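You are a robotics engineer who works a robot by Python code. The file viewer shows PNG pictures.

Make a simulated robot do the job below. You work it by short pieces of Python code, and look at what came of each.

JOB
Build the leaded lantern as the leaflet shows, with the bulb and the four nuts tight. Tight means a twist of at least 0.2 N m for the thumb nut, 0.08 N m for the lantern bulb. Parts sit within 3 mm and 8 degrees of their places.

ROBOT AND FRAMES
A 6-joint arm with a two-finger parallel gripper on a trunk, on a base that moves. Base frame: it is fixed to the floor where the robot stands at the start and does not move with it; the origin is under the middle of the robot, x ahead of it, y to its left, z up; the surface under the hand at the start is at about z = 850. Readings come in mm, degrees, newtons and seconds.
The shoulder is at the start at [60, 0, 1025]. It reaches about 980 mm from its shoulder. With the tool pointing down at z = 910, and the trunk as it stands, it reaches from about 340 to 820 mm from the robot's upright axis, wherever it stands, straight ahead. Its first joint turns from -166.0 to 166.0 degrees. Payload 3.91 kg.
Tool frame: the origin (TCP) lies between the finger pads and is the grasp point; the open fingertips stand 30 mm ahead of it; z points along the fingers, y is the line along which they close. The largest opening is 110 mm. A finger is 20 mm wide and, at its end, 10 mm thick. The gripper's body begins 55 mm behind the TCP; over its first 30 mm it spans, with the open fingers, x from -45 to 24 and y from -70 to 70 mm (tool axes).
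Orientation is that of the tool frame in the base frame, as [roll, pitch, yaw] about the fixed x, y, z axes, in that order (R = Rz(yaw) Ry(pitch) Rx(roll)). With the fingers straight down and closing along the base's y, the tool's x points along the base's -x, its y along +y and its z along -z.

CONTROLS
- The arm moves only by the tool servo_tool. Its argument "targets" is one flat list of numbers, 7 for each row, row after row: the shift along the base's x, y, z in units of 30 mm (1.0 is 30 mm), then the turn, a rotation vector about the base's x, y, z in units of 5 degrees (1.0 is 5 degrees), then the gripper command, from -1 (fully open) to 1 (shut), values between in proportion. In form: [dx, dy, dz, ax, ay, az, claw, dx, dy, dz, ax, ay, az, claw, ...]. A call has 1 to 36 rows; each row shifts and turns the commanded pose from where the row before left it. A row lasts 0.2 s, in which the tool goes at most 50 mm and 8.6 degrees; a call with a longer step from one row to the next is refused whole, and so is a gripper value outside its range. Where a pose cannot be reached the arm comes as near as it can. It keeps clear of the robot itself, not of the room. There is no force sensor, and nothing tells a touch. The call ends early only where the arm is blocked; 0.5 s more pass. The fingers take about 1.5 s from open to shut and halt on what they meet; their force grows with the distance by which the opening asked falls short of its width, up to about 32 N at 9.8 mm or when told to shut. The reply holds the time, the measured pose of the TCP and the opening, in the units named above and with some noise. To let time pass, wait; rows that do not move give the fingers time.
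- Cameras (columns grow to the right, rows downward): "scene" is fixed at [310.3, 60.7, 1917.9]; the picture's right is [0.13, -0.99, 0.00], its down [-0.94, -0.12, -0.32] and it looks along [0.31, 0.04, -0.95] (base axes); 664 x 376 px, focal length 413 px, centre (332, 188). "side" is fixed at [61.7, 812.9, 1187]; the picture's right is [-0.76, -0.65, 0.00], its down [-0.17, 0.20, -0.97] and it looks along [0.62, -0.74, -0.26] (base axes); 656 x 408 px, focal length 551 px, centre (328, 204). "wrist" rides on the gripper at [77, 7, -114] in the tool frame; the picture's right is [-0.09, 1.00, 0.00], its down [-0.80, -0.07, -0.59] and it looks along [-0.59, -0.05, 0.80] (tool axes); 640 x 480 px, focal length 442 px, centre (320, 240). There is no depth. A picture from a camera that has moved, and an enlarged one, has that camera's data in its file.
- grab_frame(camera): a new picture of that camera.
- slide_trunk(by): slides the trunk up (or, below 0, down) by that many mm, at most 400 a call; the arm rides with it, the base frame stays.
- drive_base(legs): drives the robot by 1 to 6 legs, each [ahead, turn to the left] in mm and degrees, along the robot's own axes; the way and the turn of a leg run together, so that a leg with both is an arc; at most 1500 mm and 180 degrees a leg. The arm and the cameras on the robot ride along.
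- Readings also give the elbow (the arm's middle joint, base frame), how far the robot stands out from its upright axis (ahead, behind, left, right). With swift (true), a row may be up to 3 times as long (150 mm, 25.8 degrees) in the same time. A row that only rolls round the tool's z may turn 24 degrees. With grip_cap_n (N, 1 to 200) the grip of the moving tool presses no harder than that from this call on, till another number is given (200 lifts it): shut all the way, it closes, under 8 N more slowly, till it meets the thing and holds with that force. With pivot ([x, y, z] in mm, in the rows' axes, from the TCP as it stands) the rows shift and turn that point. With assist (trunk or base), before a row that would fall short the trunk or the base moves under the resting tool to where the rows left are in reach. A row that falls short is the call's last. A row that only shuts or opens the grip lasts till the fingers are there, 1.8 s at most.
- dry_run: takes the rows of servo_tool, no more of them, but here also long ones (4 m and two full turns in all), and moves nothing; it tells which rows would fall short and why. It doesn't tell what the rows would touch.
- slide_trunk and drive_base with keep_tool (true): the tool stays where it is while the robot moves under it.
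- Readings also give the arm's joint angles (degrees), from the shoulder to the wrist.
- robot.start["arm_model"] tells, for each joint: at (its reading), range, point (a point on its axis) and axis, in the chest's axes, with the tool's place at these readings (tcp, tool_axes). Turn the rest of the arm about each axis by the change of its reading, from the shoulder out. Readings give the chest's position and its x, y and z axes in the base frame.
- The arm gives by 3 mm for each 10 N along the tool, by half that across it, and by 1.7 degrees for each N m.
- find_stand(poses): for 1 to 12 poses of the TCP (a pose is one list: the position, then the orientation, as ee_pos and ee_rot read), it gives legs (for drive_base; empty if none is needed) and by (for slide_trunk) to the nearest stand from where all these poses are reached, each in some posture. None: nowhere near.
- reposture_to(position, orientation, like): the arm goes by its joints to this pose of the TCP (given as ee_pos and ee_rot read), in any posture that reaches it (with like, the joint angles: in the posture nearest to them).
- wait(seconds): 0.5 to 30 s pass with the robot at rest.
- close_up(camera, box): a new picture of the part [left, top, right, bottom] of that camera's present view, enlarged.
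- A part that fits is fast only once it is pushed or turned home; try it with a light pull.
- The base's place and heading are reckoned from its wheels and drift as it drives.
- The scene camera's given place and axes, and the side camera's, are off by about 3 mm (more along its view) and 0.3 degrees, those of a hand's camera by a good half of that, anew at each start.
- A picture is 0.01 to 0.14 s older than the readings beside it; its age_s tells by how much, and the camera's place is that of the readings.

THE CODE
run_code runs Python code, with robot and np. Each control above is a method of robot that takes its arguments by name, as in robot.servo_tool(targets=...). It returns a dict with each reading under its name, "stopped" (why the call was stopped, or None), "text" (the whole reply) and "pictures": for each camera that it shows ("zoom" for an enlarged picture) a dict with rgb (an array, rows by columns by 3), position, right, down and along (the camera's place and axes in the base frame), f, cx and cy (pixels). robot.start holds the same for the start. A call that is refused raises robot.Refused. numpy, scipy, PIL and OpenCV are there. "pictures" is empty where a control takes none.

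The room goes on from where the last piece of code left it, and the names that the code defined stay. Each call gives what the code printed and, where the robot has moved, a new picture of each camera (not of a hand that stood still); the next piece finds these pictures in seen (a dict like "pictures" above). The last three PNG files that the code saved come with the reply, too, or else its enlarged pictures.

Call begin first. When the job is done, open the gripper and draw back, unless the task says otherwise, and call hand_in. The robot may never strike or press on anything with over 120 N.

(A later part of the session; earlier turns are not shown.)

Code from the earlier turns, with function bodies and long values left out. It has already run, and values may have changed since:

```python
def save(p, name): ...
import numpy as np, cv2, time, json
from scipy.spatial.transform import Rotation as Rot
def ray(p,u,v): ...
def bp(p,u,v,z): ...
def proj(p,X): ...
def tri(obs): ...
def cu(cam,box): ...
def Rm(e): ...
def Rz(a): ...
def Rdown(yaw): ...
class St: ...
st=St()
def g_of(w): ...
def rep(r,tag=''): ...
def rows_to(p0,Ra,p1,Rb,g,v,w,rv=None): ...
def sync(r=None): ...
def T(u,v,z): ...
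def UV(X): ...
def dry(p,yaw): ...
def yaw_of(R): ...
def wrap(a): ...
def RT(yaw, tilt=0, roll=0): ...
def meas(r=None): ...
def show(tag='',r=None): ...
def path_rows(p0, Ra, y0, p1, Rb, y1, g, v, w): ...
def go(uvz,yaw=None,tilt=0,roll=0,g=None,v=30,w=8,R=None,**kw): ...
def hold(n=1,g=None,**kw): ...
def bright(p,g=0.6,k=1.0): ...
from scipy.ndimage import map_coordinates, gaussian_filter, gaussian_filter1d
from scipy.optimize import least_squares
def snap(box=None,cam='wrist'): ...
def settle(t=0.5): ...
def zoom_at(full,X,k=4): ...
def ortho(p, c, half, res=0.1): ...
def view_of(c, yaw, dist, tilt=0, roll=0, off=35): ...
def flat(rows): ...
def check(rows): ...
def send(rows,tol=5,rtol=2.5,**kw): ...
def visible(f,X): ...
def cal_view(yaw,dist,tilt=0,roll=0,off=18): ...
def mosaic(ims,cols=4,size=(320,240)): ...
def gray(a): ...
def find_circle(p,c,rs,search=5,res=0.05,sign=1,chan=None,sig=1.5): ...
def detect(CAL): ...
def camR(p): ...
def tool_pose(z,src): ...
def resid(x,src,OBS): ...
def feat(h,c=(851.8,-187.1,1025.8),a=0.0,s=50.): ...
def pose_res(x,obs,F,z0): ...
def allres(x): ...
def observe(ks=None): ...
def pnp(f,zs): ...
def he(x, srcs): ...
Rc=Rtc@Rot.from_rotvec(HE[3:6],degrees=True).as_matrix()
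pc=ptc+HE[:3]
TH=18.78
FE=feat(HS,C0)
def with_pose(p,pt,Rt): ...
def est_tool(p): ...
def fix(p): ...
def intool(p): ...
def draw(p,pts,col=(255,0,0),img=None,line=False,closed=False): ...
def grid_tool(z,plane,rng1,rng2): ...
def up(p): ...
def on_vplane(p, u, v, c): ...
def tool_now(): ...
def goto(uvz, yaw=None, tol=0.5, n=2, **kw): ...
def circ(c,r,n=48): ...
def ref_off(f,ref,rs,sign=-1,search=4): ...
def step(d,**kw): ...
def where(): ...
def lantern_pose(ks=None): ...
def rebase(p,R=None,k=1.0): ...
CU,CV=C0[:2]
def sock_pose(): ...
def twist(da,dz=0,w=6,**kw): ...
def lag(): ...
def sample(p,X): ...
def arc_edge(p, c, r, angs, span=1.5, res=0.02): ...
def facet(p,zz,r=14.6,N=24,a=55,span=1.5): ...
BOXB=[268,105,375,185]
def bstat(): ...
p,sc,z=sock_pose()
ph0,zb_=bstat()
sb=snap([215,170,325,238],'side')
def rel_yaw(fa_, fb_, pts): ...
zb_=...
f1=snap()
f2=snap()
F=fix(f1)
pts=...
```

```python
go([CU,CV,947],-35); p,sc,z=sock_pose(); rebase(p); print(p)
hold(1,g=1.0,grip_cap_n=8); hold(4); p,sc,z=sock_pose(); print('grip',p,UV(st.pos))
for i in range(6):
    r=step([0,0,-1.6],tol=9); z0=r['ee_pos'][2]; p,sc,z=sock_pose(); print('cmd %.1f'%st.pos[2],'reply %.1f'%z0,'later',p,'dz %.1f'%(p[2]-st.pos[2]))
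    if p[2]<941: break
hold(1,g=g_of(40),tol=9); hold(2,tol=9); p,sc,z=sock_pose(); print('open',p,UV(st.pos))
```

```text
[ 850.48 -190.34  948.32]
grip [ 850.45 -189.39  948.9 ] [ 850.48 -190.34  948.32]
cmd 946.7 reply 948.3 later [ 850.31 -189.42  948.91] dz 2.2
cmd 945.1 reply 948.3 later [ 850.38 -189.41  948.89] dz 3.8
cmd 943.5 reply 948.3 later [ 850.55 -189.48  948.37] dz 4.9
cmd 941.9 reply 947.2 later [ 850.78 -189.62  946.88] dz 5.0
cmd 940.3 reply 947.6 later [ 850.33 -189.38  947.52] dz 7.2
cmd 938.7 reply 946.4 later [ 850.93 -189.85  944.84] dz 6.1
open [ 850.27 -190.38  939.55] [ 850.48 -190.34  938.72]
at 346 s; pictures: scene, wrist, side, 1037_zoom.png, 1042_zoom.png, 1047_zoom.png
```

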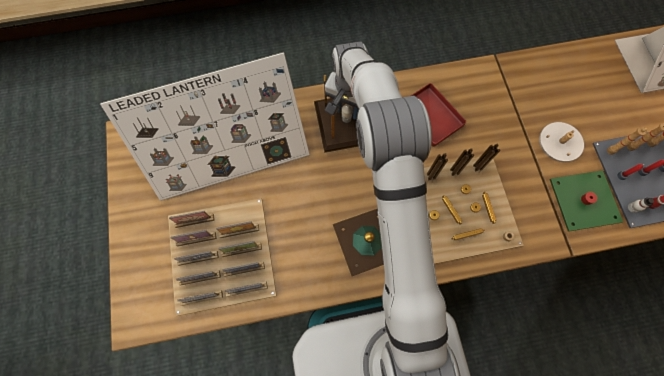

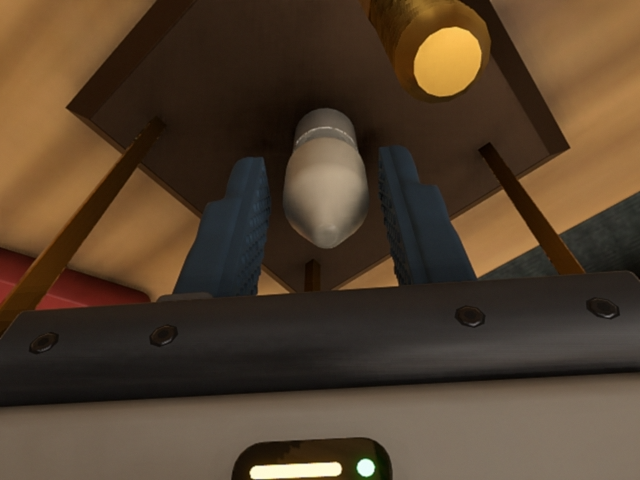

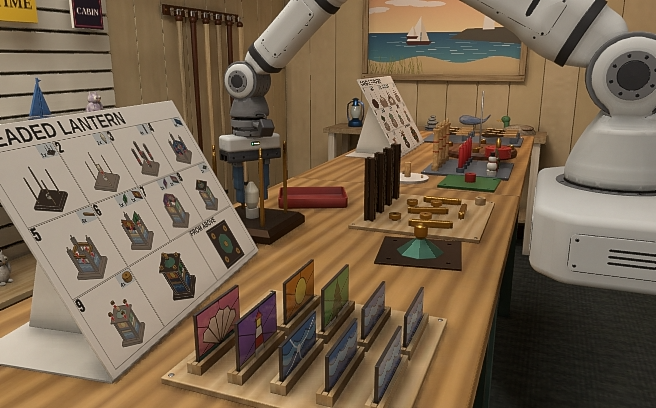

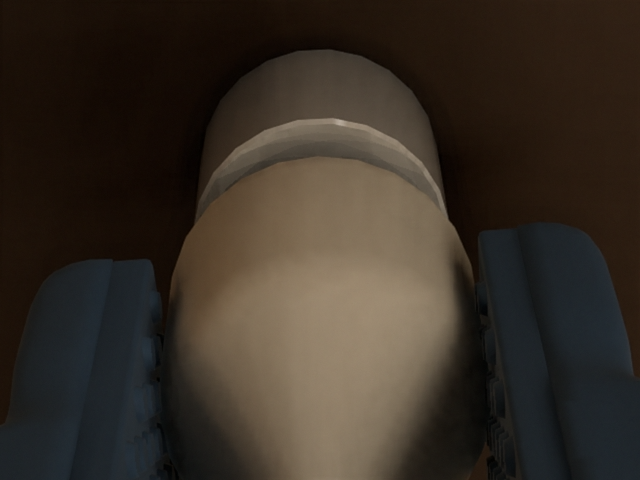

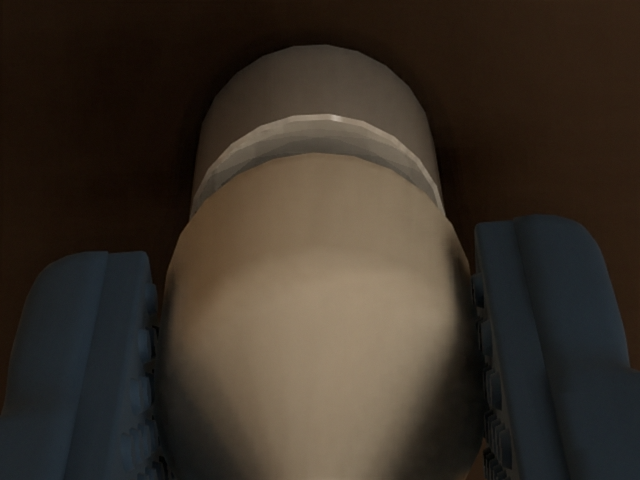

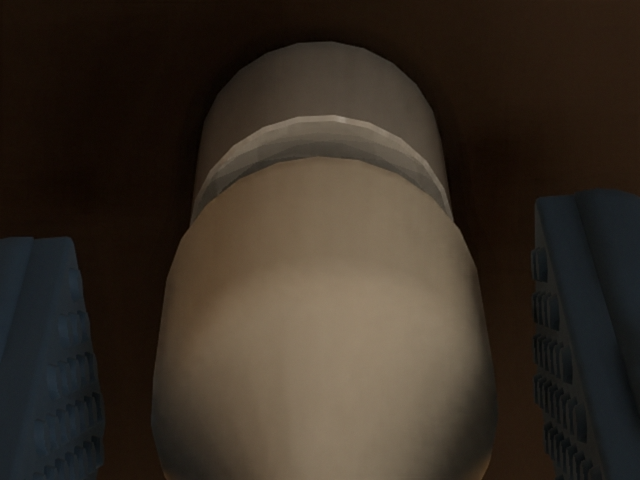

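```python
go([CU,CV,1000],-35,v=15); go([CU,CV,1110],-35); go([CU-20,CV,1110],0,g=g_of(60))
p,R,F=lantern_pose(); rebase(p,R,0.7)
go([700,-300,1110],0)
PV=[]
for v in (-316,-380,-444,-508):
    go([635,v,1060],0); settle(); F=fix(snap()); z=with_pose(zoom_at(F,T(648,v,990),4),F['pt'],F['Rt']); PV.append((F,z)); show()
save(mosaic([bright(z) for F,z in PV],2,(640,480)),'a.png')
```

```text
pnp ['NL', 'NR', 'FR'] res 0.01 true [ 830.33 -189.09 1110.89] read [ 830.9  -189.64 1111.47] true-cmd [-0.6   0.29  0.89] [-0.12 -0.18 -0.43]
 t=354 uvz [ 633.98 -316.13 1059.5 ] yaw 0.02 | m-c [-1.02 -0.13 -0.5 ] [-0.    0.2   0.02] | w 59.5 J7 -19.2 
 t=355 uvz [ 635.15 -379.16 1060.1 ] yaw 0.02 | m-c [0.15 0.84 0.1 ] [-0.    0.2   0.02] | w 59.5 J7 -26.5 
 t=357 uvz [ 634.73 -443.45 1057.7 ] yaw 0.02 | m-c [-0.27  0.55 -2.3 ] [-0.    0.2   0.02] | w 59.5 J7 -33.0 
 t=358 uvz [ 635.42 -506.64 1057.7 ] yaw 0.02 | m-c [ 0.42  1.36 -2.3 ] [-0.    0.2   0.02] | w 59.5 J7 -38.6
at 358 s; pictures: scene, wrist, side, a.png
```

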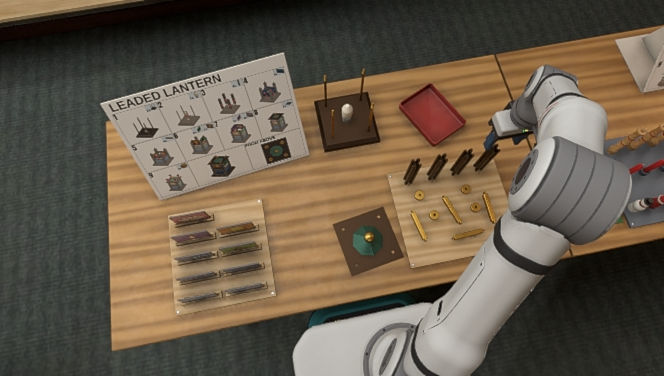

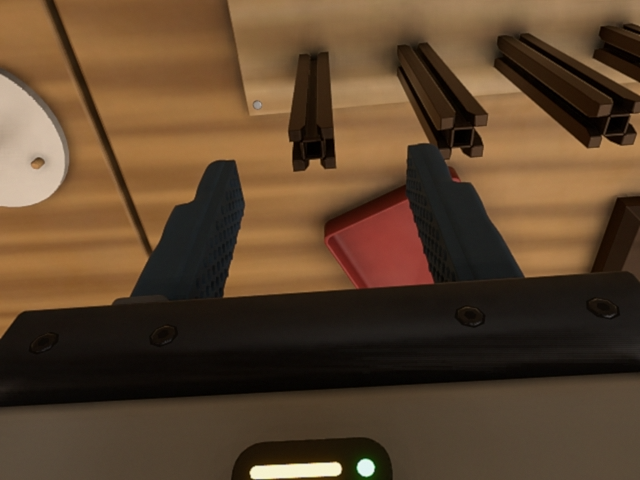

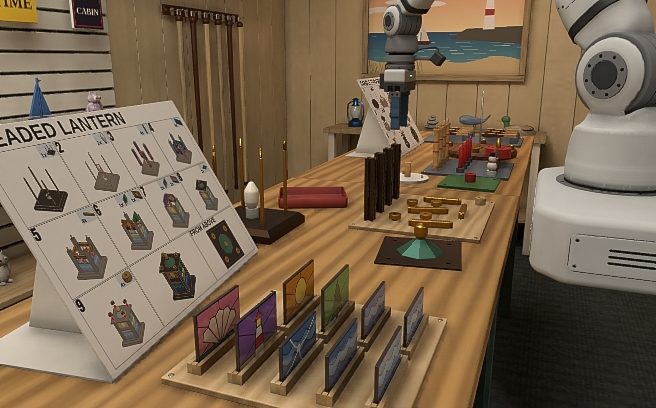

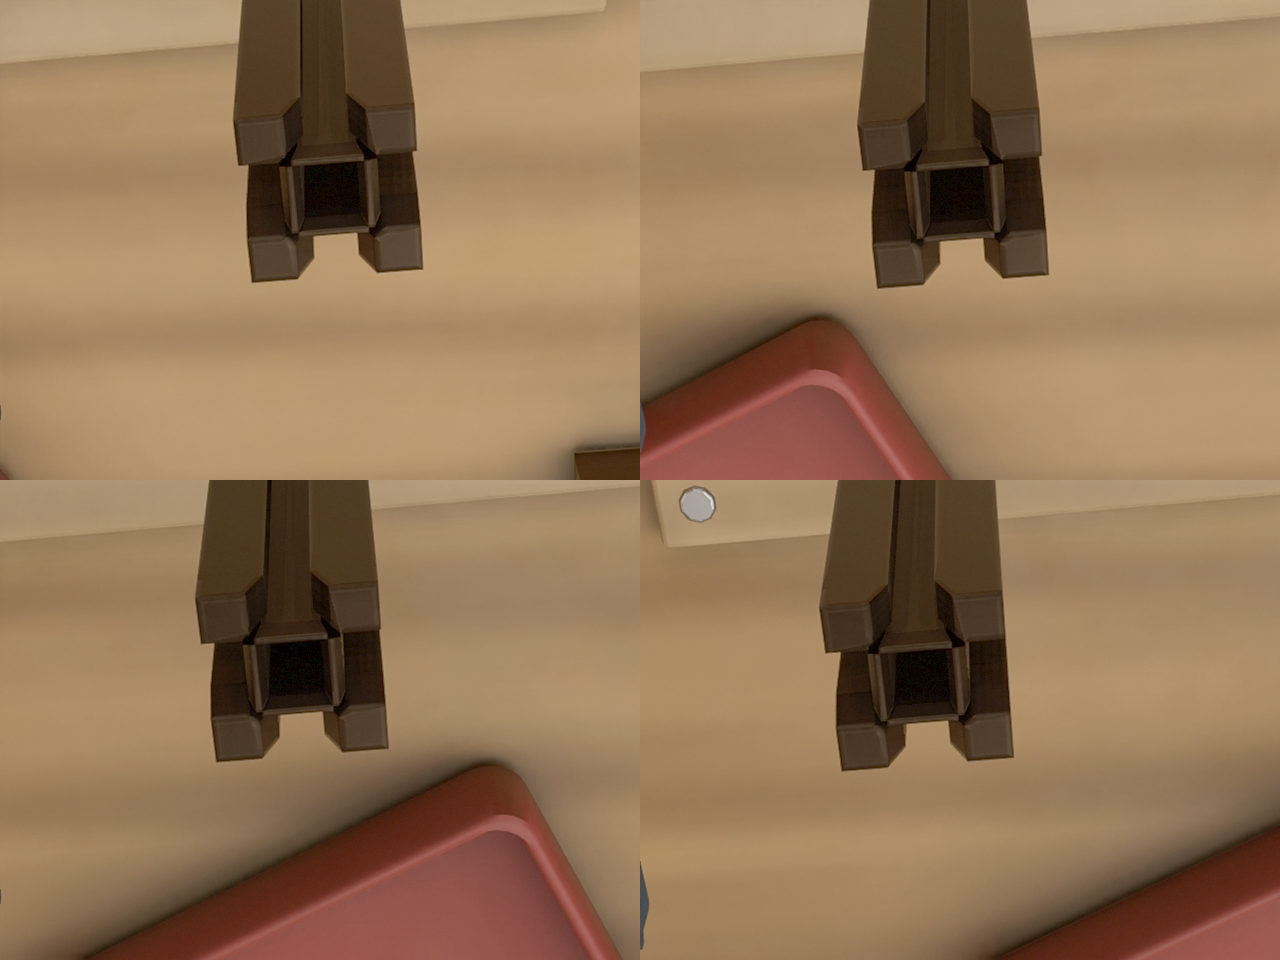

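```python
F=PV[3][0]
z3=with_pose(zoom_at(F,T(648,-444,990),5),F['pt'],F['Rt']); z2=with_pose(zoom_at(F,T(648,-380,990),5),F['pt'],F['Rt'])
zb4=with_pose(zoom_at(F,T(638,-508,857.5),6),F['pt'],F['Rt'])
def gridded(o,half,res,stepmm=5):
    o=bright(o).copy(); n=o.shape[0]
    for k in np.arange(-half//stepmm*stepmm,half+1,stepmm):
        i=int(round((n-1)/2+k/res)); 
        if 0<=i<n:
            c=(255,255,0) if k==0 else (0,200,255)
            o[i,::4]=c; o[::4,i]=c
    return o
ims=[gridded(ortho(p,c,16,0.05),16,0.05) for p,c in ((PV[1][1],[648,-380,990]),(z2,[648,-380,990]),(PV[3][1],[648,-508,990]),(zb4,[648,-508,857.5]))]
save(mosaic(ims,2,(640,640)),'a.png')
```

```text
at 358 s; pictures: a.png
```

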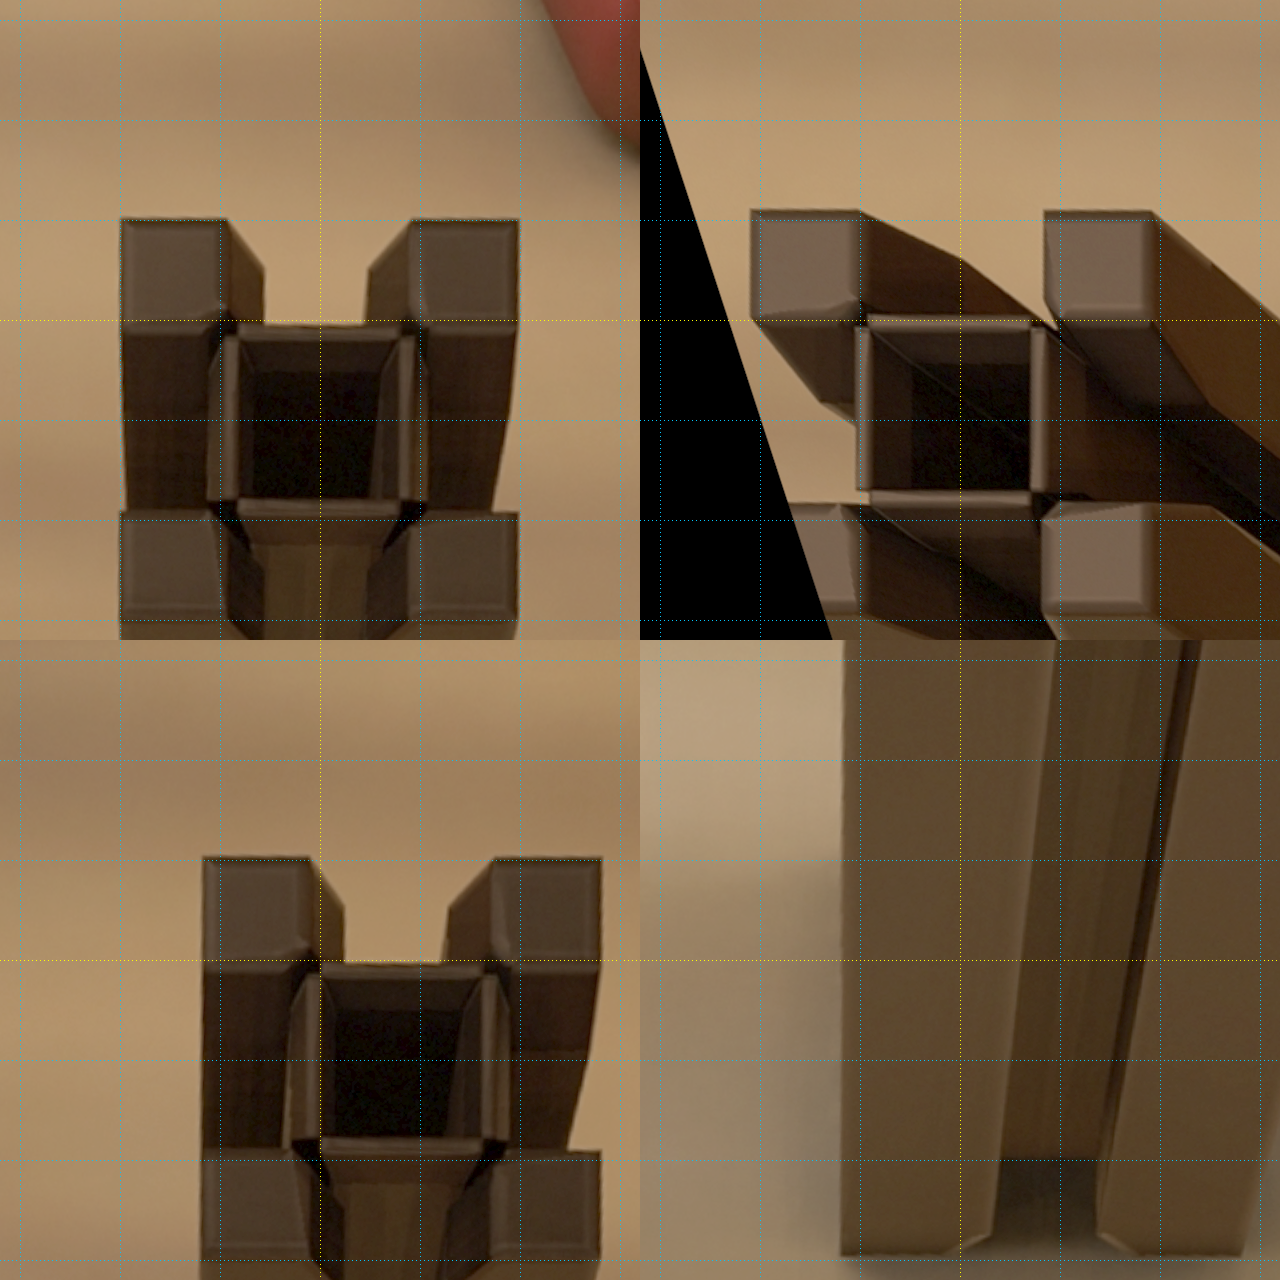

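```python
def edge_off(p,A,B,n,span=3,res=0.03,pol=0,m=25,sig=0.15,ret=False):
    # offset along n of the edge near segment A-B (all in p's frame); pol=+1: brighter toward +n
    A,B,n=map(lambda x:np.array(x,float),(A,B,n)); s=np.arange(-span,span,res); t=np.linspace(0,1,m)
    X=A+t[:,None,None]*(B-A)+s[None,:,None]*n
    I=np.log(sample(p,X)+12).mean(0); D=gaussian_filter1d(I,sig/res,axis=0,order=1)/res
    G=np.linalg.norm(D,axis=-1) if pol==0 else pol*D.mean(-1)*1.73
    j=int(G[3:-3].argmax())+3
    return (s[j],G[j]) if not ret else (s,G)
def tabpic(p):
    # same picture with its pose in the table frame
    q=dict(p); M=Rz(-TH)
    for k in ('position','right','down','along'): q[k]=M@np.array(p[k])
    return q
def zoomF(F,uvz,k): return with_pose(zoom_at(F,T(*uvz),k),F['pt'],F['Rt'])
def post_top(c):
    settle(); F=fix(snap()); z=zoomF(F,[c[0],c[1],990.2],4); q=tabpic(z); u,v=c; h=990.2
    f1=edge_off(q,[u+10,v+5.5,h],[u+10,v+9,h],[1,0,0],pol=1); f2=edge_off(q,[u+10,v-5.5,h],[u+10,v-9,h],[1,0,0],pol=1)
    du=(f1[0]+f2[0])/2
    l=edge_off(q,[u+du+5.5,v+10,h],[u+du+9,v+10,h],[0,1,0],pol=1); r=edge_off(q,[u+du+5.5,v-10,h],[u+du+9,v-10,h],[0,-1,0],pol=1)
    cc=np.array([u+du,v+(l[0]-r[0])/2]); print('  post',cc,'width %.2f'%(20+l[0]+r[0]),'yaw %.1f'%np.degrees((f2[0]-f1[0])/14.5),'tool',UV(F['pt']),'g',np.array([f1[1],f2[1],l[1],r[1]]))
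    return cc,UV(F['pt']),F,z
def post_in_tool(L,guess=(0,0)):
    f=snap(); q0=intool(f); u,v=proj(q0,[10,0,L-8]); z=snap([round(u-53),max(0,round(v-40)),round(u+54),max(0,round(v-40))+80]); q=intool(z)
    x,y=guess
    b1=edge_off(q,[x+10,y+5.5,L],[x+10,y+9,L],[1,0,0],span=4,pol=1); b2=edge_off(q,[x+10,y-5.5,L],[x+10,y-9,L],[1,0,0],span=4,pol=1)
    x=x+(b1[0]+b2[0])/2
    l=edge_off(q,[x+10,y+10,L-3],[x+10,y+10,L-15],[0,1,0],span=2.5,pol=1); r=edge_off(q,[x+10,y-10,L-3],[x+10,y-10,L-15],[0,-1,0],span=2.5,pol=1)
    y=y+(l[0]-r[0])/2; print('  post foot in tool %.2f %.2f'%(x,y),'width %.2f'%(20+l[0]+r[0]),'g',np.array([b1[1],b2[1],l[1],r[1]]))
    img=draw(q,[[x+10,y+10,L-20],[x+10,y+10,L],[x+10,y-10,L],[x+10,y-10,L-20]],img=bright(z),line=True)
    return np.array([x,y,L]),img
def pick_post(v):
    c=np.array([643.1,v])
    go([643.1,v,1045],0,g=g_of(38)); c,p,F,z=post_top(c); rebase(p,F['Rt'],0.7)
    go([*c,1000],0,v=15); c,p,F,z=post_top(c); rebase(p,k=0.7)
    go([*c,986],0,v=8)
    for i in range(5):
        c,p,F,z=post_top(c); e=c-p[:2]
        if abs(e[0])<0.7 and abs(e[1])<0.5: break
        step([*(e*0.85),0])
    hold(1,g=1.0,grip_cap_n=15); hold(4); settle(); F=fix(snap()); zt=(UV(F['pt'])[2]+p[2])/2; show('grip')
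    L=zt-857.5; b,img=post_in_tool(L)
    step([0,0,6]); go([*c,1030],0,v=15); go([*c,1170],0)
    return L,img
go([643,-400,1070],0)
L,img=pick_post(-314); settle(); b,img2=post_in_tool(L); print(L); save(mosaic([img,img2],2,(640,480)),'a.png')
```

```text
post [ 643.49 -314.25] width 20.03 yaw 0.0 tool [ 644.86 -311.91 1045.47] g [6.61 6.68 5.15 6.95]
  post [ 642.29 -314.23] width 19.94 yaw 0.0 tool [ 642.51 -315.53  999.44] g [6.26 6.58 6.65 7.61]
  post [ 643.04 -313.78] width 19.82 yaw 0.0 tool [ 643.19 -313.92  985.39] g [6.18 6.41 7.42 8.05]
grip t=367 uvz [ 643.8  -312.71  984.9 ] yaw 0.02 | m-c [ 1.51  1.51 -1.1 ] [ 0.   -0.2   0.02] | w 20.1 J7 -18.6 
  post foot in tool 0.30 0.37 width 19.71 g [2.08 1.71 2.81 0.74]
  post foot in tool 0.26 0.24 width 19.98 g [3.73 3.65 4.09 3.46]
128.22899432294298
at 371 s; pictures: scene, wrist, side, a.png
```

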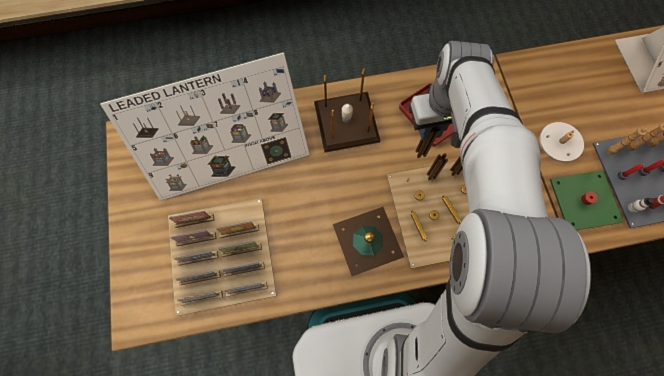

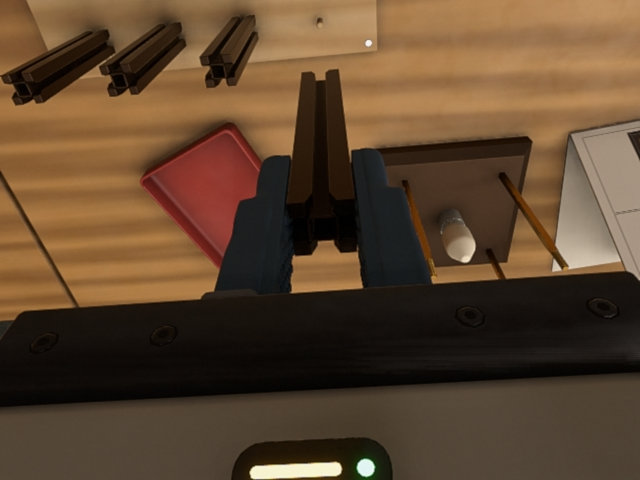

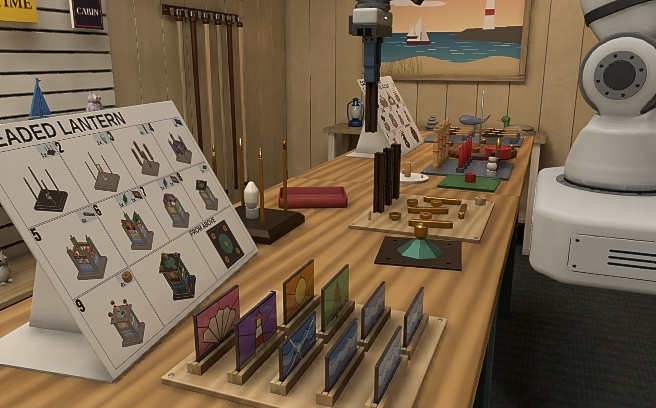

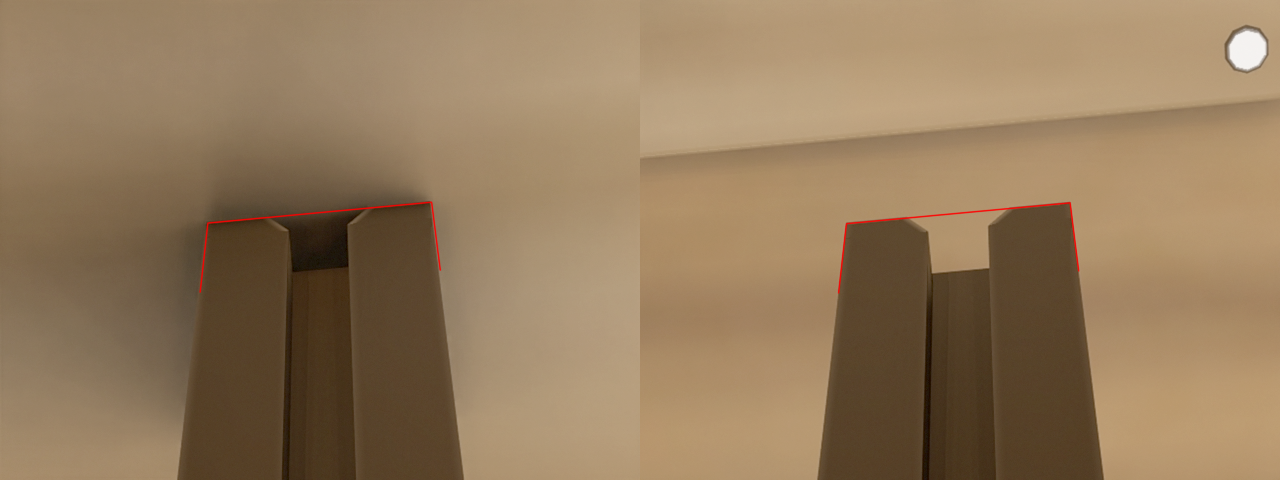

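```python
def servo_point(b,target,z,yaw,tol=0.4,n=6,pose=None,R=None,quiet=False):
    # bring the tool-frame point b over target (u,v) at height z
    pose=pose or lantern_pose
    for i in range(n):
        p,Rt,F=pose(); X=p+UV(Rt@b); e=np.array([target[0],target[1],z])-X
        print('   point',X,'err',-e)
        if np.abs(e[:2]).max()<tol and abs(e[2])<1.5: break
        if i<n-1: step(e*0.85)
    return p,Rt,F
def over_rod(k,b,zf=1035):
    X=FE[k]; tp=np.array([X[0],X[1],zf])-UV(RT(0)@b)
    go([tp[0],tp[1],1175],0); p,R,F=lantern_pose(); rebase(p,R,0.8)
    go(tp,0,v=10); return servo_point(b,X,zf,0)
go([760,-200,1175],0)
p,R,F=over_rod('FL',b,1032)
b2,img=post_in_tool(L); save(img,'a.png')
sb=snap([180,100,290,200],'side'); save(bright(sb,.8),'c.png')
```

```text
pnp ['FR'] res 0.00 true [ 898.72 -139.64 1176.53] read [ 898.51 -139.6  1176.44] true-cmd [-2.47 -0.01  1.53] [-0.11 -0.23  0.03]
  pnp ['FR'] res 0.00 true [ 902.62 -140.36 1159.81] read [ 903.22 -140.   1159.91] true-cmd [ 1.43 -0.74 -0.42] [-0.05  0.25 -0.07]
   point [ 901.81 -140.23 1031.58] err [ 0.88 -0.85 -0.42]
  pnp ['FR'] res 0.00 true [ 902.11 -140.43 1159.51] read [ 902.92 -140.29 1159.74] true-cmd [ 1.67 -1.53 -1.08] [-0.03  0.21 -0.04]
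   point [ 901.39 -140.26 1031.28] err [ 0.46 -0.88 -0.72]
  pnp ['FR'] res 0.00 true [ 902.06 -138.63 1160.51] read [ 902.22 -138.82 1160.64] true-cmd [ 2.   -0.48 -0.68] [-0.07  0.27  0.  ]
   point [ 901.19 -138.56 1032.29] err [0.26 0.83 0.29]
  pnp ['FR'] res 0.00 true [ 902.38 -140.04 1158.96] read [ 902.22 -139.89 1158.85] true-cmd [ 2.55 -1.18 -1.99] [-0.05  0.22 -0.03]
   point [ 901.63 -139.91 1030.74] err [ 0.7  -0.52 -1.26]
  pnp ['FR'] res 0.00 true [ 901.62 -139.35 1161.21] read [ 902.18 -139.1  1161.33] true-cmd [ 2.39 -0.94 -0.82] [-0.06  0.3   0.03]
   point [ 900.69 -139.24 1032.99] err [-0.24  0.14  0.99]
  post foot in tool 0.29 0.22 width 19.95 g [5.37 5.05 5.36 5.06]
at 380 s; pictures: scene, wrist, side, a.png, c.png
```

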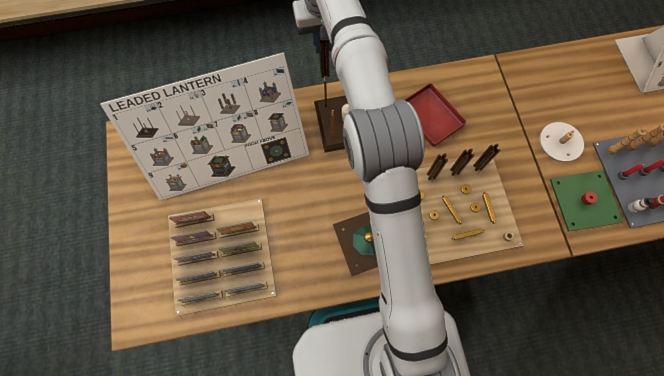

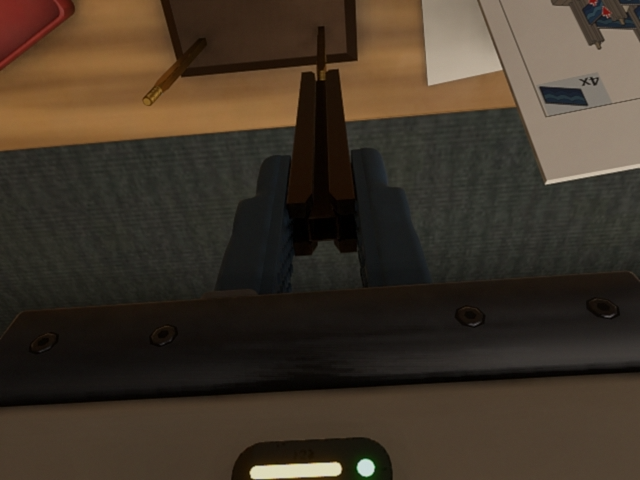

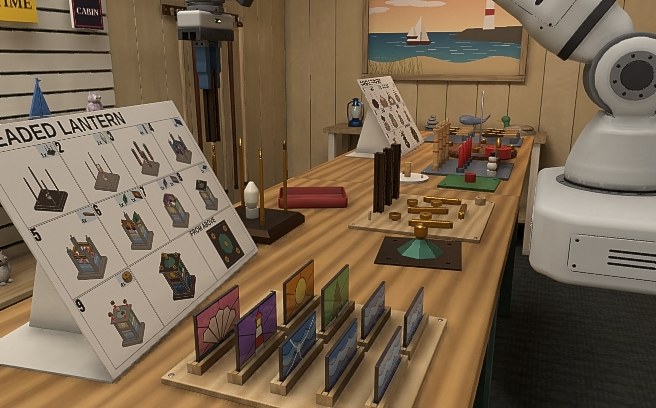

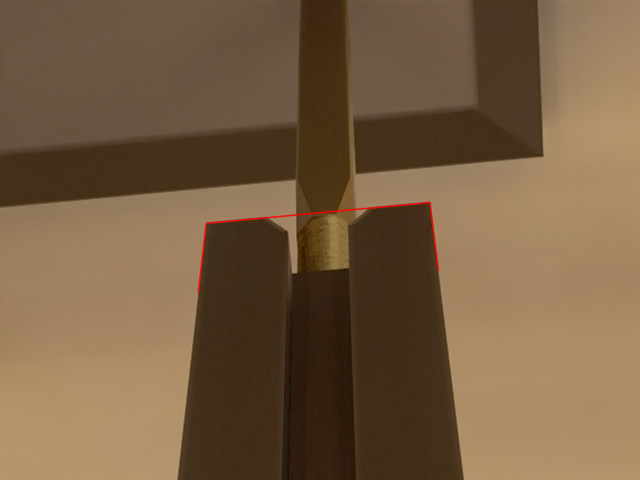

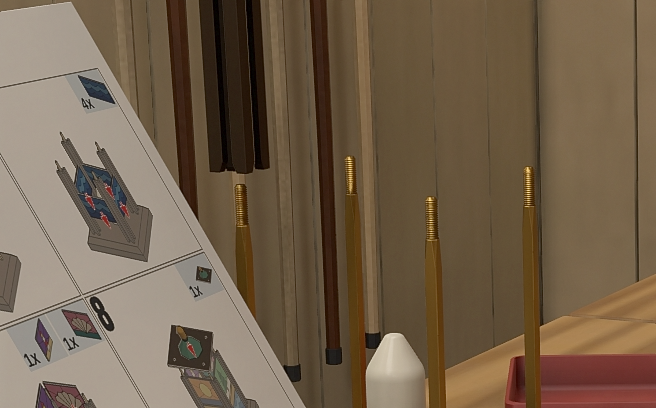

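```python
import io, contextlib
def quiet(fn,*a,**k):
    with contextlib.redirect_stdout(io.StringIO()): return fn(*a,**k)
def descend(b,target,steps,maxlag=2.5,gain=0.5,pose=None,z0=None):
    pose=pose or lantern_pose
    p,Rt,F=quiet(pose); off=p[2]-st.pos[2] if z0 is None else z0
    for dz in steps:
        X=p+UV(Rt@b); e=(np.array(target[:2])-X[:2]); e=np.where(np.abs(e)>0.35,e*gain,0)
        n=int(np.ceil(dz/5)); send([list(T(e[0]/n,e[1]/n,-dz/n)/30)+[0,0,0,st.g]]*n,tol=9)
        p,Rt,F=quiet(pose); X=p+UV(Rt@b); lagz=p[2]-st.pos[2]-off
        print('   z %.1f'%X[2],'err',X[:2]-np.array(target[:2]),'lag %.1f'%lagz,'true-cmd',(p-UV(st.pos))[:2],'rot',UV(Rot.from_matrix(Rt@st.R.T).as_rotvec(degrees=True)))
        if lagz>maxlag: print('   resistance'); return False,p,Rt,F
    return True,p,Rt,F
ok,p,R,F=descend(b,FE['FL'],[4,4,4,5,5,6,8,10],z0=0)
b2,img=post_in_tool(L); save(img,'a.png')
sb=snap([180,100,290,200],'side'); save(bright(sb,.8),'c.png')
```

```text
z 1028.6 err [-0.63  0.02] lag -1.2 true-cmd [ 1.75 -1.21] rot [0.01 0.19 0.01]
   z 1024.2 err [0.25 0.25] lag -1.6 true-cmd [ 2.41 -0.88] rot [-0.04  0.23  0.  ]
   z 1020.8 err [0.08 0.48] lag -1.0 true-cmd [ 2.28 -0.5 ] rot [-0.1   0.25  0.01]
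   z 1016.5 err [0.37 0.65] lag -0.3 true-cmd [ 2.54 -0.19] rot [-0.06  0.24 -0.02]
   z 1010.8 err [-0.03  0.02] lag -1.0 true-cmd [ 2.41 -0.39] rot [-0.11  0.27 -0.03]
   z 1005.9 err [-0.18  0.24] lag 0.1 true-cmd [ 2.23 -0.29] rot [-0.05  0.26 -0.07]
   z 996.9 err [0.02 0.15] lag -0.9 true-cmd [ 2.34 -0.34] rot [-0.06  0.22 -0.02]
   z 987.0 err [-0.12 -0.33] lag -0.8 true-cmd [ 2.1  -1.11] rot [ 0.06  0.18 -0.03]
  post foot in tool -0.10 0.22 width 19.41 g [2.05 1.98 0.66 0.6 ]
at 390 s; pictures: scene, wrist, side, a.png, c.png
```

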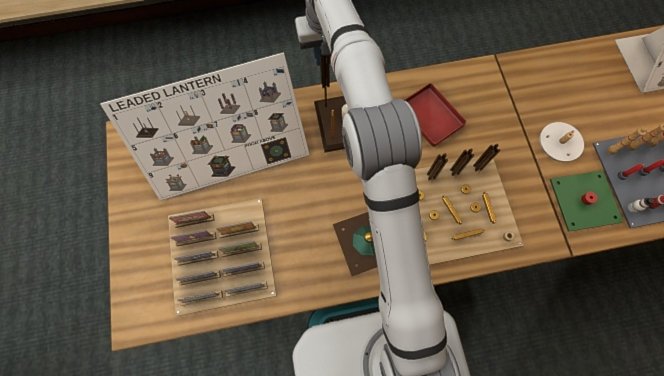

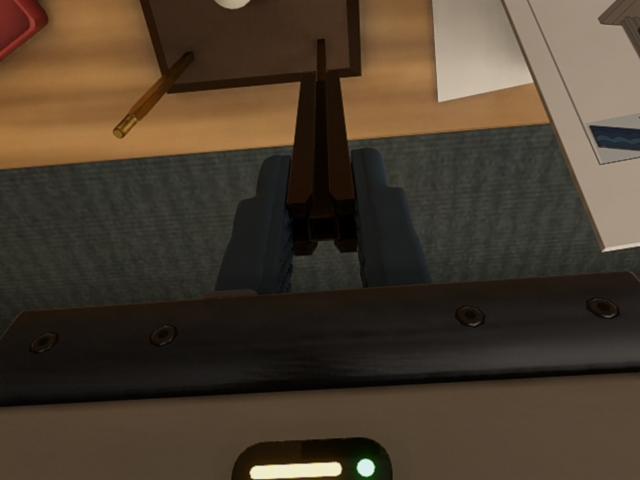

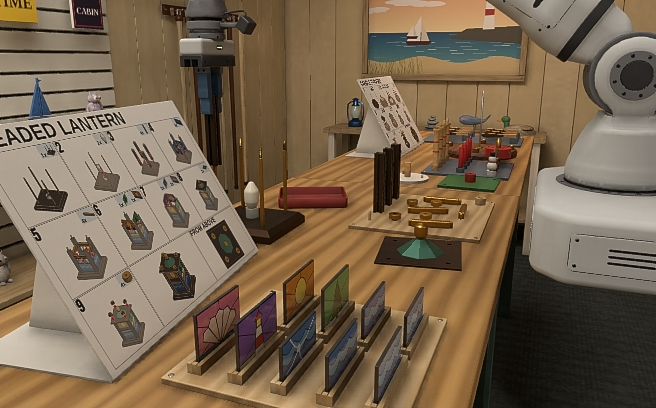

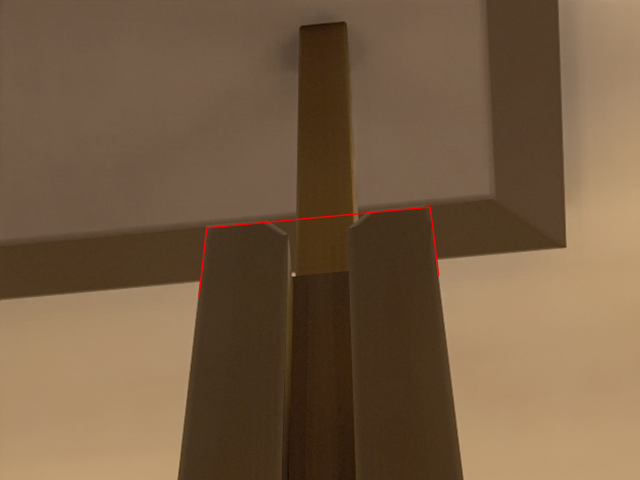

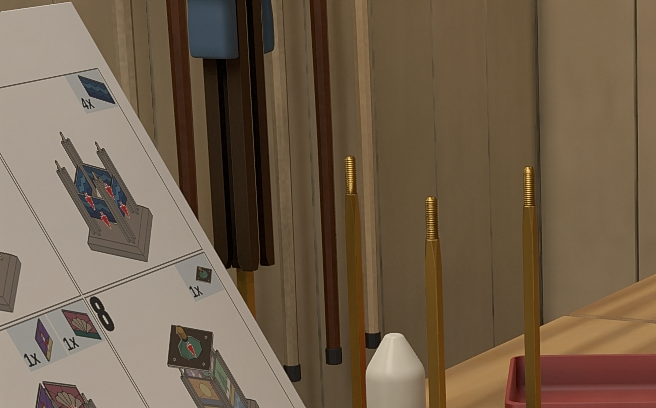

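```python
FS=FE.pop('S')
def lantern_pose(ks=None):
    settle(); f=snap(); F=fix(f)
    zs={k:with_pose(zoom_at(F,T(*X),6),F['pt'],F['Rt']) for k,X in FE.items() if (ks is None or k in ks) and 8<proj(F,T(*X))[0]<632 and 8<proj(F,T(*X))[1]<275 and (T(*X)-F['position'])@F['along']>60}
    obs=[]
    for k,z in zs.items():
        X,r,sc,vis=find_circle(z,FE[k],[1.95,2.0,2.05],search=2.5)
        if sc>0.0145: obs.append((0,k,z,proj(z,T(*X)),sc,r))
    def res(x): return np.r_[pose_res(x,obs,FE,F)/0.03,x[:3]/0.5,x[3:]/0.08]
    s=least_squares(res,np.zeros(6),loss='soft_l1',f_scale=2)
    R=Rot.from_rotvec(s.x[3:6],degrees=True).as_matrix()@camR(F); p=F['position']+s.x[:3]
    Rt=R@Rc.T; pt=p-Rt@pc; st.nobs=len(obs)
    print('  pnp',[o[1] for o in obs],'res %.2f'%(np.abs(s.fun[:-6]*0.03).max() if obs else -1),'true',UV(pt),'read',UV(F['pt']),'true-cmd',UV(pt-st.pos),UV(Rot.from_matrix(Rt@st.R.T).as_rotvec(degrees=True)))
    return UV(pt),Rt,with_pose(f,pt,Rt)
ok,p,R,F=descend(b,FE['FL'],[15,15,15,15,15,15,10,4,2,2,2,2,2,2],z0=-0.7,maxlag=3)
b2,img=post_in_tool(L); save(img,'a.png')
```

```text
z 972.4 err [0.92 0.03] lag 0.3 true-cmd [ 3.27 -0.75] rot [-0.02  0.24  0.01]
   z 957.2 err [0.1  0.14] lag 0.1 true-cmd [ 3.05 -0.57] rot [-0.05  0.3   0.02]
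   z 941.9 err [ 0.18 -0.1 ] lag -0.2 true-cmd [ 3.07 -0.77] rot [-0.07  0.27 -0.03]
   z 927.0 err [-0.61  0.53] lag -0.1 true-cmd [ 2.43 -0.21] rot [-0.04  0.34 -0.02]
   z 912.2 err [-0.29 -0.06] lag 0.1 true-cmd [ 2.21 -0.94] rot [0.14 0.24 0.01]
   z 896.5 err [-0.72  0.08] lag -0.6 true-cmd [ 2.02 -0.62] rot [0.06 0.34 0.02]
   z 886.4 err [-0.28 -0.23] lag -0.8 true-cmd [ 2.01 -0.76] rot [-0.01  0.3  -0.01]
   z 882.8 err [-0.29 -0.25] lag -0.3 true-cmd [ 1.94 -0.72] rot [-0.04  0.27 -0.03]
   z 880.9 err [-0.65  0.3 ] lag -0.2 true-cmd [ 1.52 -0.24] rot [-0.01  0.25  0.03]
   z 878.9 err [-0.46  0.19] lag -0.2 true-cmd [ 1.63 -0.36] rot [-0.01  0.36 -0.01]
   z 876.8 err [-0.56  0.45] lag -0.3 true-cmd [ 1.13 -0.01] rot [-0.05  0.28  0.01]
   z 875.8 err [-0.7   0.13] lag 0.6 true-cmd [ 0.76 -0.17] rot [-0.02  0.3  -0.02]
   z 875.8 err [-0.69  0.13] lag 2.7 true-cmd [ 0.41 -0.19] rot [-0.01  0.3  -0.02]
   z 875.7 err [-0.53  0.1 ] lag 4.6 true-cmd [ 0.02 -0.24] rot [-0.    0.2  -0.02]
   resistance
  post foot in tool -0.10 0.18 width 19.98 g [5.17 5.1  3.72 1.87]
at 407 s; pictures: scene, wrist, side, a.png
```

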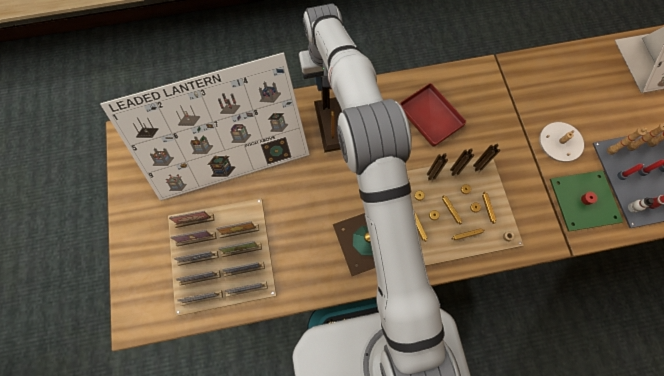

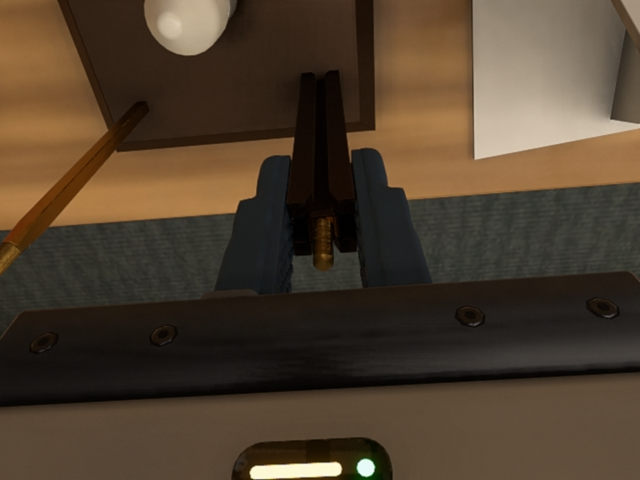

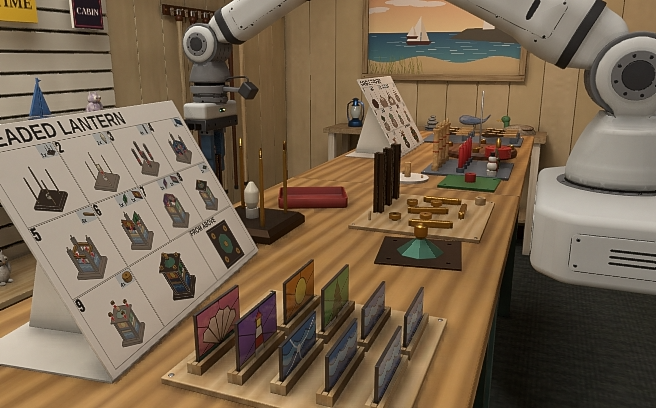

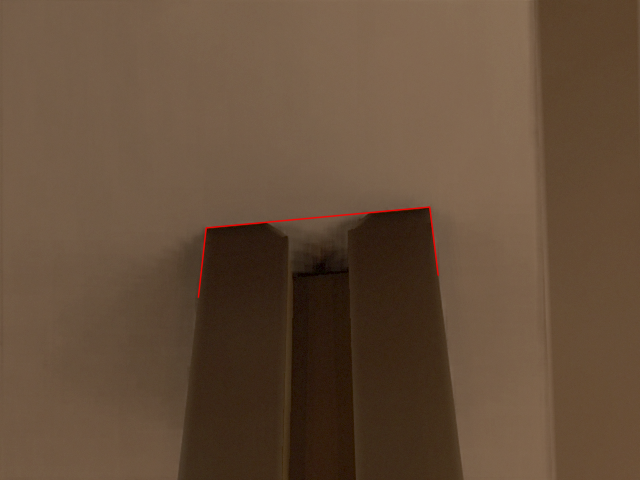

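```python
def let_go(w,lagz,up):
    step([0,0,max(0,lagz-0.5)],tol=9); hold(1,g=g_of(w),tol=9); hold(2,tol=9); settle(); p,R=est_tool(snap()); rebase(UV(p),k=0.8)
    u=UV(st.pos); go([u[0],u[1],u[2]+20],v=8); go([u[0],u[1],up],v=20)
let_go(34,4.6,1100)
def fit_post(v,k):
    go([760,-250,1100],0); go([643,v,1080],0)
    L,img=pick_post(v); settle(); b,img2=post_in_tool(L)
    assert abs(b[0])<2 and abs(b[1])<1.5
    go([740,FE[k][1],1175],0); p,R,F=quiet(over_rod,k,b,1032); X=p+UV(R@b); print('over',X-FE[k],'nobs',st.nobs)
    assert np.abs(X[:2]-FE[k][:2]).max()<0.9 and st.nobs>=1
    z0=np.clip(p[2]-st.pos[2],-1.5,1.5)*0.7
    ok,p,R,F=descend(b,FE[k],[4,4,4,6,8,10,20,20,20,20,20],z0=z0,maxlag=3.2); assert ok
    zf=(p+UV(R@b))[2]
    ok,p,R,F=descend(b,FE[k],[zf-878,2,2,2,2,2],z0=z0,maxlag=3.2); zf=(p+UV(R@b))[2]; assert abs(zf-876)<1.3
    b2,img=post_in_tool(L); save(img,'a.png')
    let_go(34,p[2]-st.pos[2]-z0,1100)
fit_post(-380,'FR')
```

```text
post [ 642.37 -380.8 ] width 19.85 yaw -0.1 tool [ 644.43 -378.83 1045.55] g [6.22 6.34 5.03 6.72]
  post [ 643.01 -380.33] width 20.03 yaw -0.1 tool [ 642.49 -381.76 1001.6 ] g [6.33 3.65 6.81 4.  ]
  post [ 642.8  -380.62] width 19.97 yaw -0.2 tool [ 642.33 -381.05  985.5 ] g [5.87 3.36 7.7  5.85]
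grip t=422 uvz [ 642.26 -379.68  986.2 ] yaw 0.12 | m-c [-0.75  0.65  0.2 ] [0.1  0.2  0.12] | w 19.8 J7 -26.1 
  post foot in tool -0.63 0.42 width 19.74 g [2.   2.02 2.85 0.75]
  post foot in tool -0.63 0.27 width 20.04 g [3.55 3.44 3.7  2.99]
over [-0.37  0.37  5.77] nobs 1
   z 1027.4 err [-0.82  0.03] lag -0.7 true-cmd [-1.82 -0.35] rot [-0.07 -0.22  0.04]
   z 1023.5 err [-0.26  0.21] lag -0.6 true-cmd [-1.6  -0.08] rot [-0.11 -0.19  0.  ]
   z 1020.0 err [0.32 0.32] lag -0.1 true-cmd [-1.13 -0.07] rot [-0.07 -0.24  0.03]
   z 1014.3 err [-0.08  0.41] lag 0.2 true-cmd [-1.57 -0.02] rot [-0.05 -0.26 -0.04]
   z 1006.0 err [0.05 0.48] lag -0.1 true-cmd [-1.45  0.39] rot [-0.11 -0.26 -0.01]
   z 996.4 err [0.52 0.3 ] lag 0.3 true-cmd [-0.92  0.24] rot [-0.01 -0.24  0.01]
   z 976.5 err [ 0.41 -0.18] lag 0.4 true-cmd [-1.03 -0.12] rot [-0.07 -0.36  0.03]
   z 956.4 err [0.44 0.21] lag 0.3 true-cmd [-0.29  0.28] rot [-0.07 -0.13  0.04]
   z 937.2 err [0.63 0.52] lag 1.1 true-cmd [-0.01  0.72] rot [-0.13 -0.18 -0.03]
   z 917.1 err [0.96 0.2 ] lag 1.0 true-cmd [0.   0.36] rot [ 0.   -0.47  0.01]
   z 897.9 err [1.24 0.07] lag 1.7 true-cmd [0.78 0.52] rot [-0.13 -0.46  0.02]
   z 877.0 err [ 1.86 -0.04] lag 0.8 true-cmd [2.15 0.25] rot [-0.06 -0.4   0.01]
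   z 876.5 err [ 1.91 -0.88] lag 2.3 true-cmd [ 2.87 -0.61] rot [-0.05 -0.52  0.02]
   z 875.4 err [2.14 0.38] lag 3.1 true-cmd [3.58 0.28] rot [-0.08 -0.73  0.06]
   z 873.9 err [0.47 0.08] lag 3.6 true-cmd [2.75 0.26] rot [-0.12 -0.83  0.09]
   resistance
Traceback (most recent call last):
  File "code56", line 18, in <module>
    fit_post(-380,'FR')
    ~~~~~~~~^^^^^^^^^^^
  File "code56", line 15, in fit_post
    ok,p,R,F=descend(b,FE[k],[zf-878,2,2,2,2,2],z0=z0,maxlag=3.2); zf=(p+UV(R@b))[2]; assert abs(zf-876)<1.3
                                                                                             ^^^^^^^^^^^^^^^
AssertionError
at 457 s; pictures: scene, wrist, side, 1466_zoom.png, 1471_zoom.png, 1476_zoom.png
```

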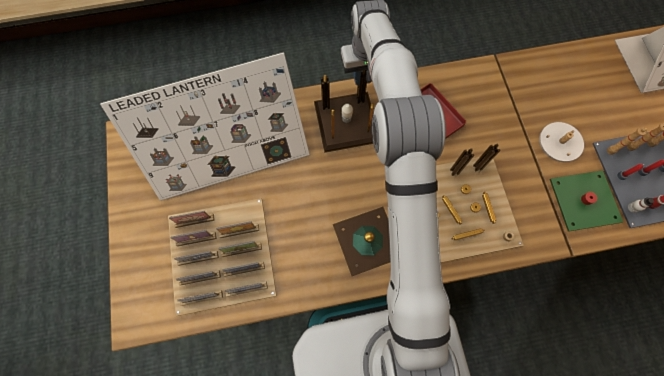

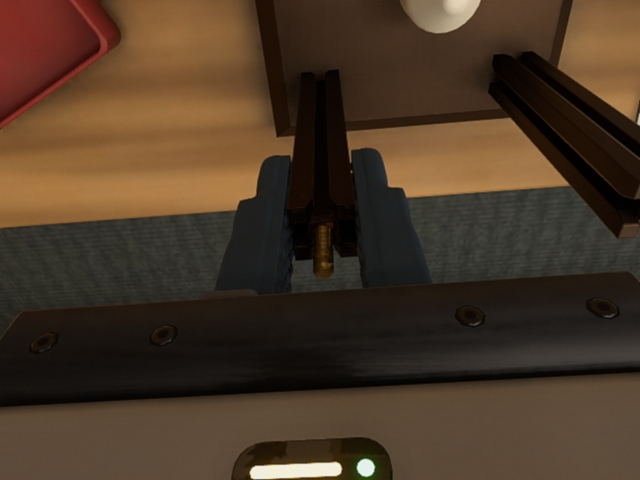

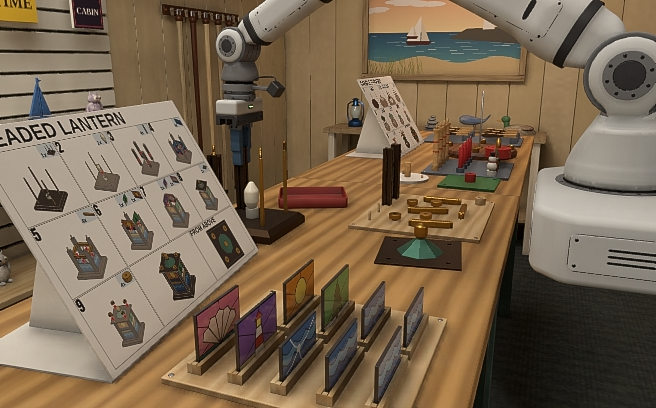

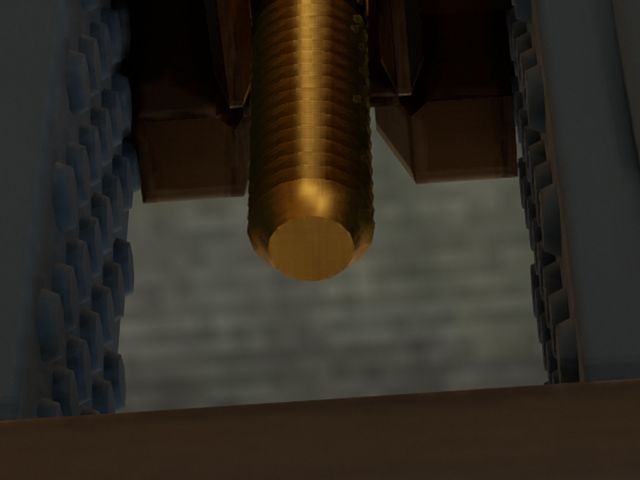

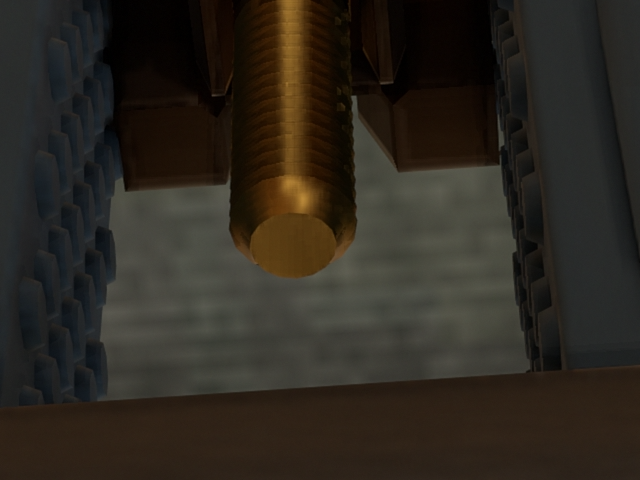

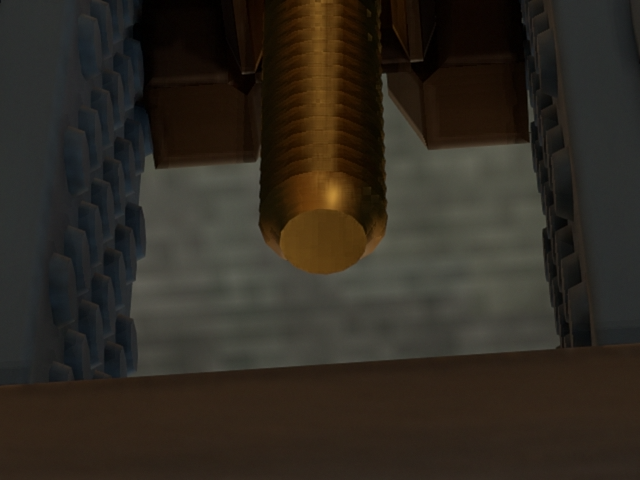

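```python
step([2.5,0,0],tol=9); let_go(34,3.6,1110)
go([833,-189,1115],0); p,R,F=lantern_pose(); rebase(p,R,0.7)
sb=snap([190,130,320,250],'side'); save(cv2.resize(bright(sb,.7),None,fx=1.5,fy=1.5),'c.png')
ims=[]
for k in ('FL','FR'):
    z=zoomF(F,[*FE[k][:2],1012],6); X=FE[k]; ims.append(draw(z,[T(X[0]+a,X[1]+c,1008.7) for a,c in ((10,10),(10,-10),(-10,-10),(-10,10))],img=bright(z),line=True,closed=True))
save(mosaic(ims,2,(640,480)),'a.png')
```

```text
pnp ['NL', 'NR'] res 0.00 true [ 832.55 -189.06 1112.39] read [ 832.1  -189.16 1111.88] true-cmd [-0.45 -0.06 -2.61] [-0.02 -0.11  0.04]
at 463 s; pictures: scene, wrist, side, c.png, a.png
```

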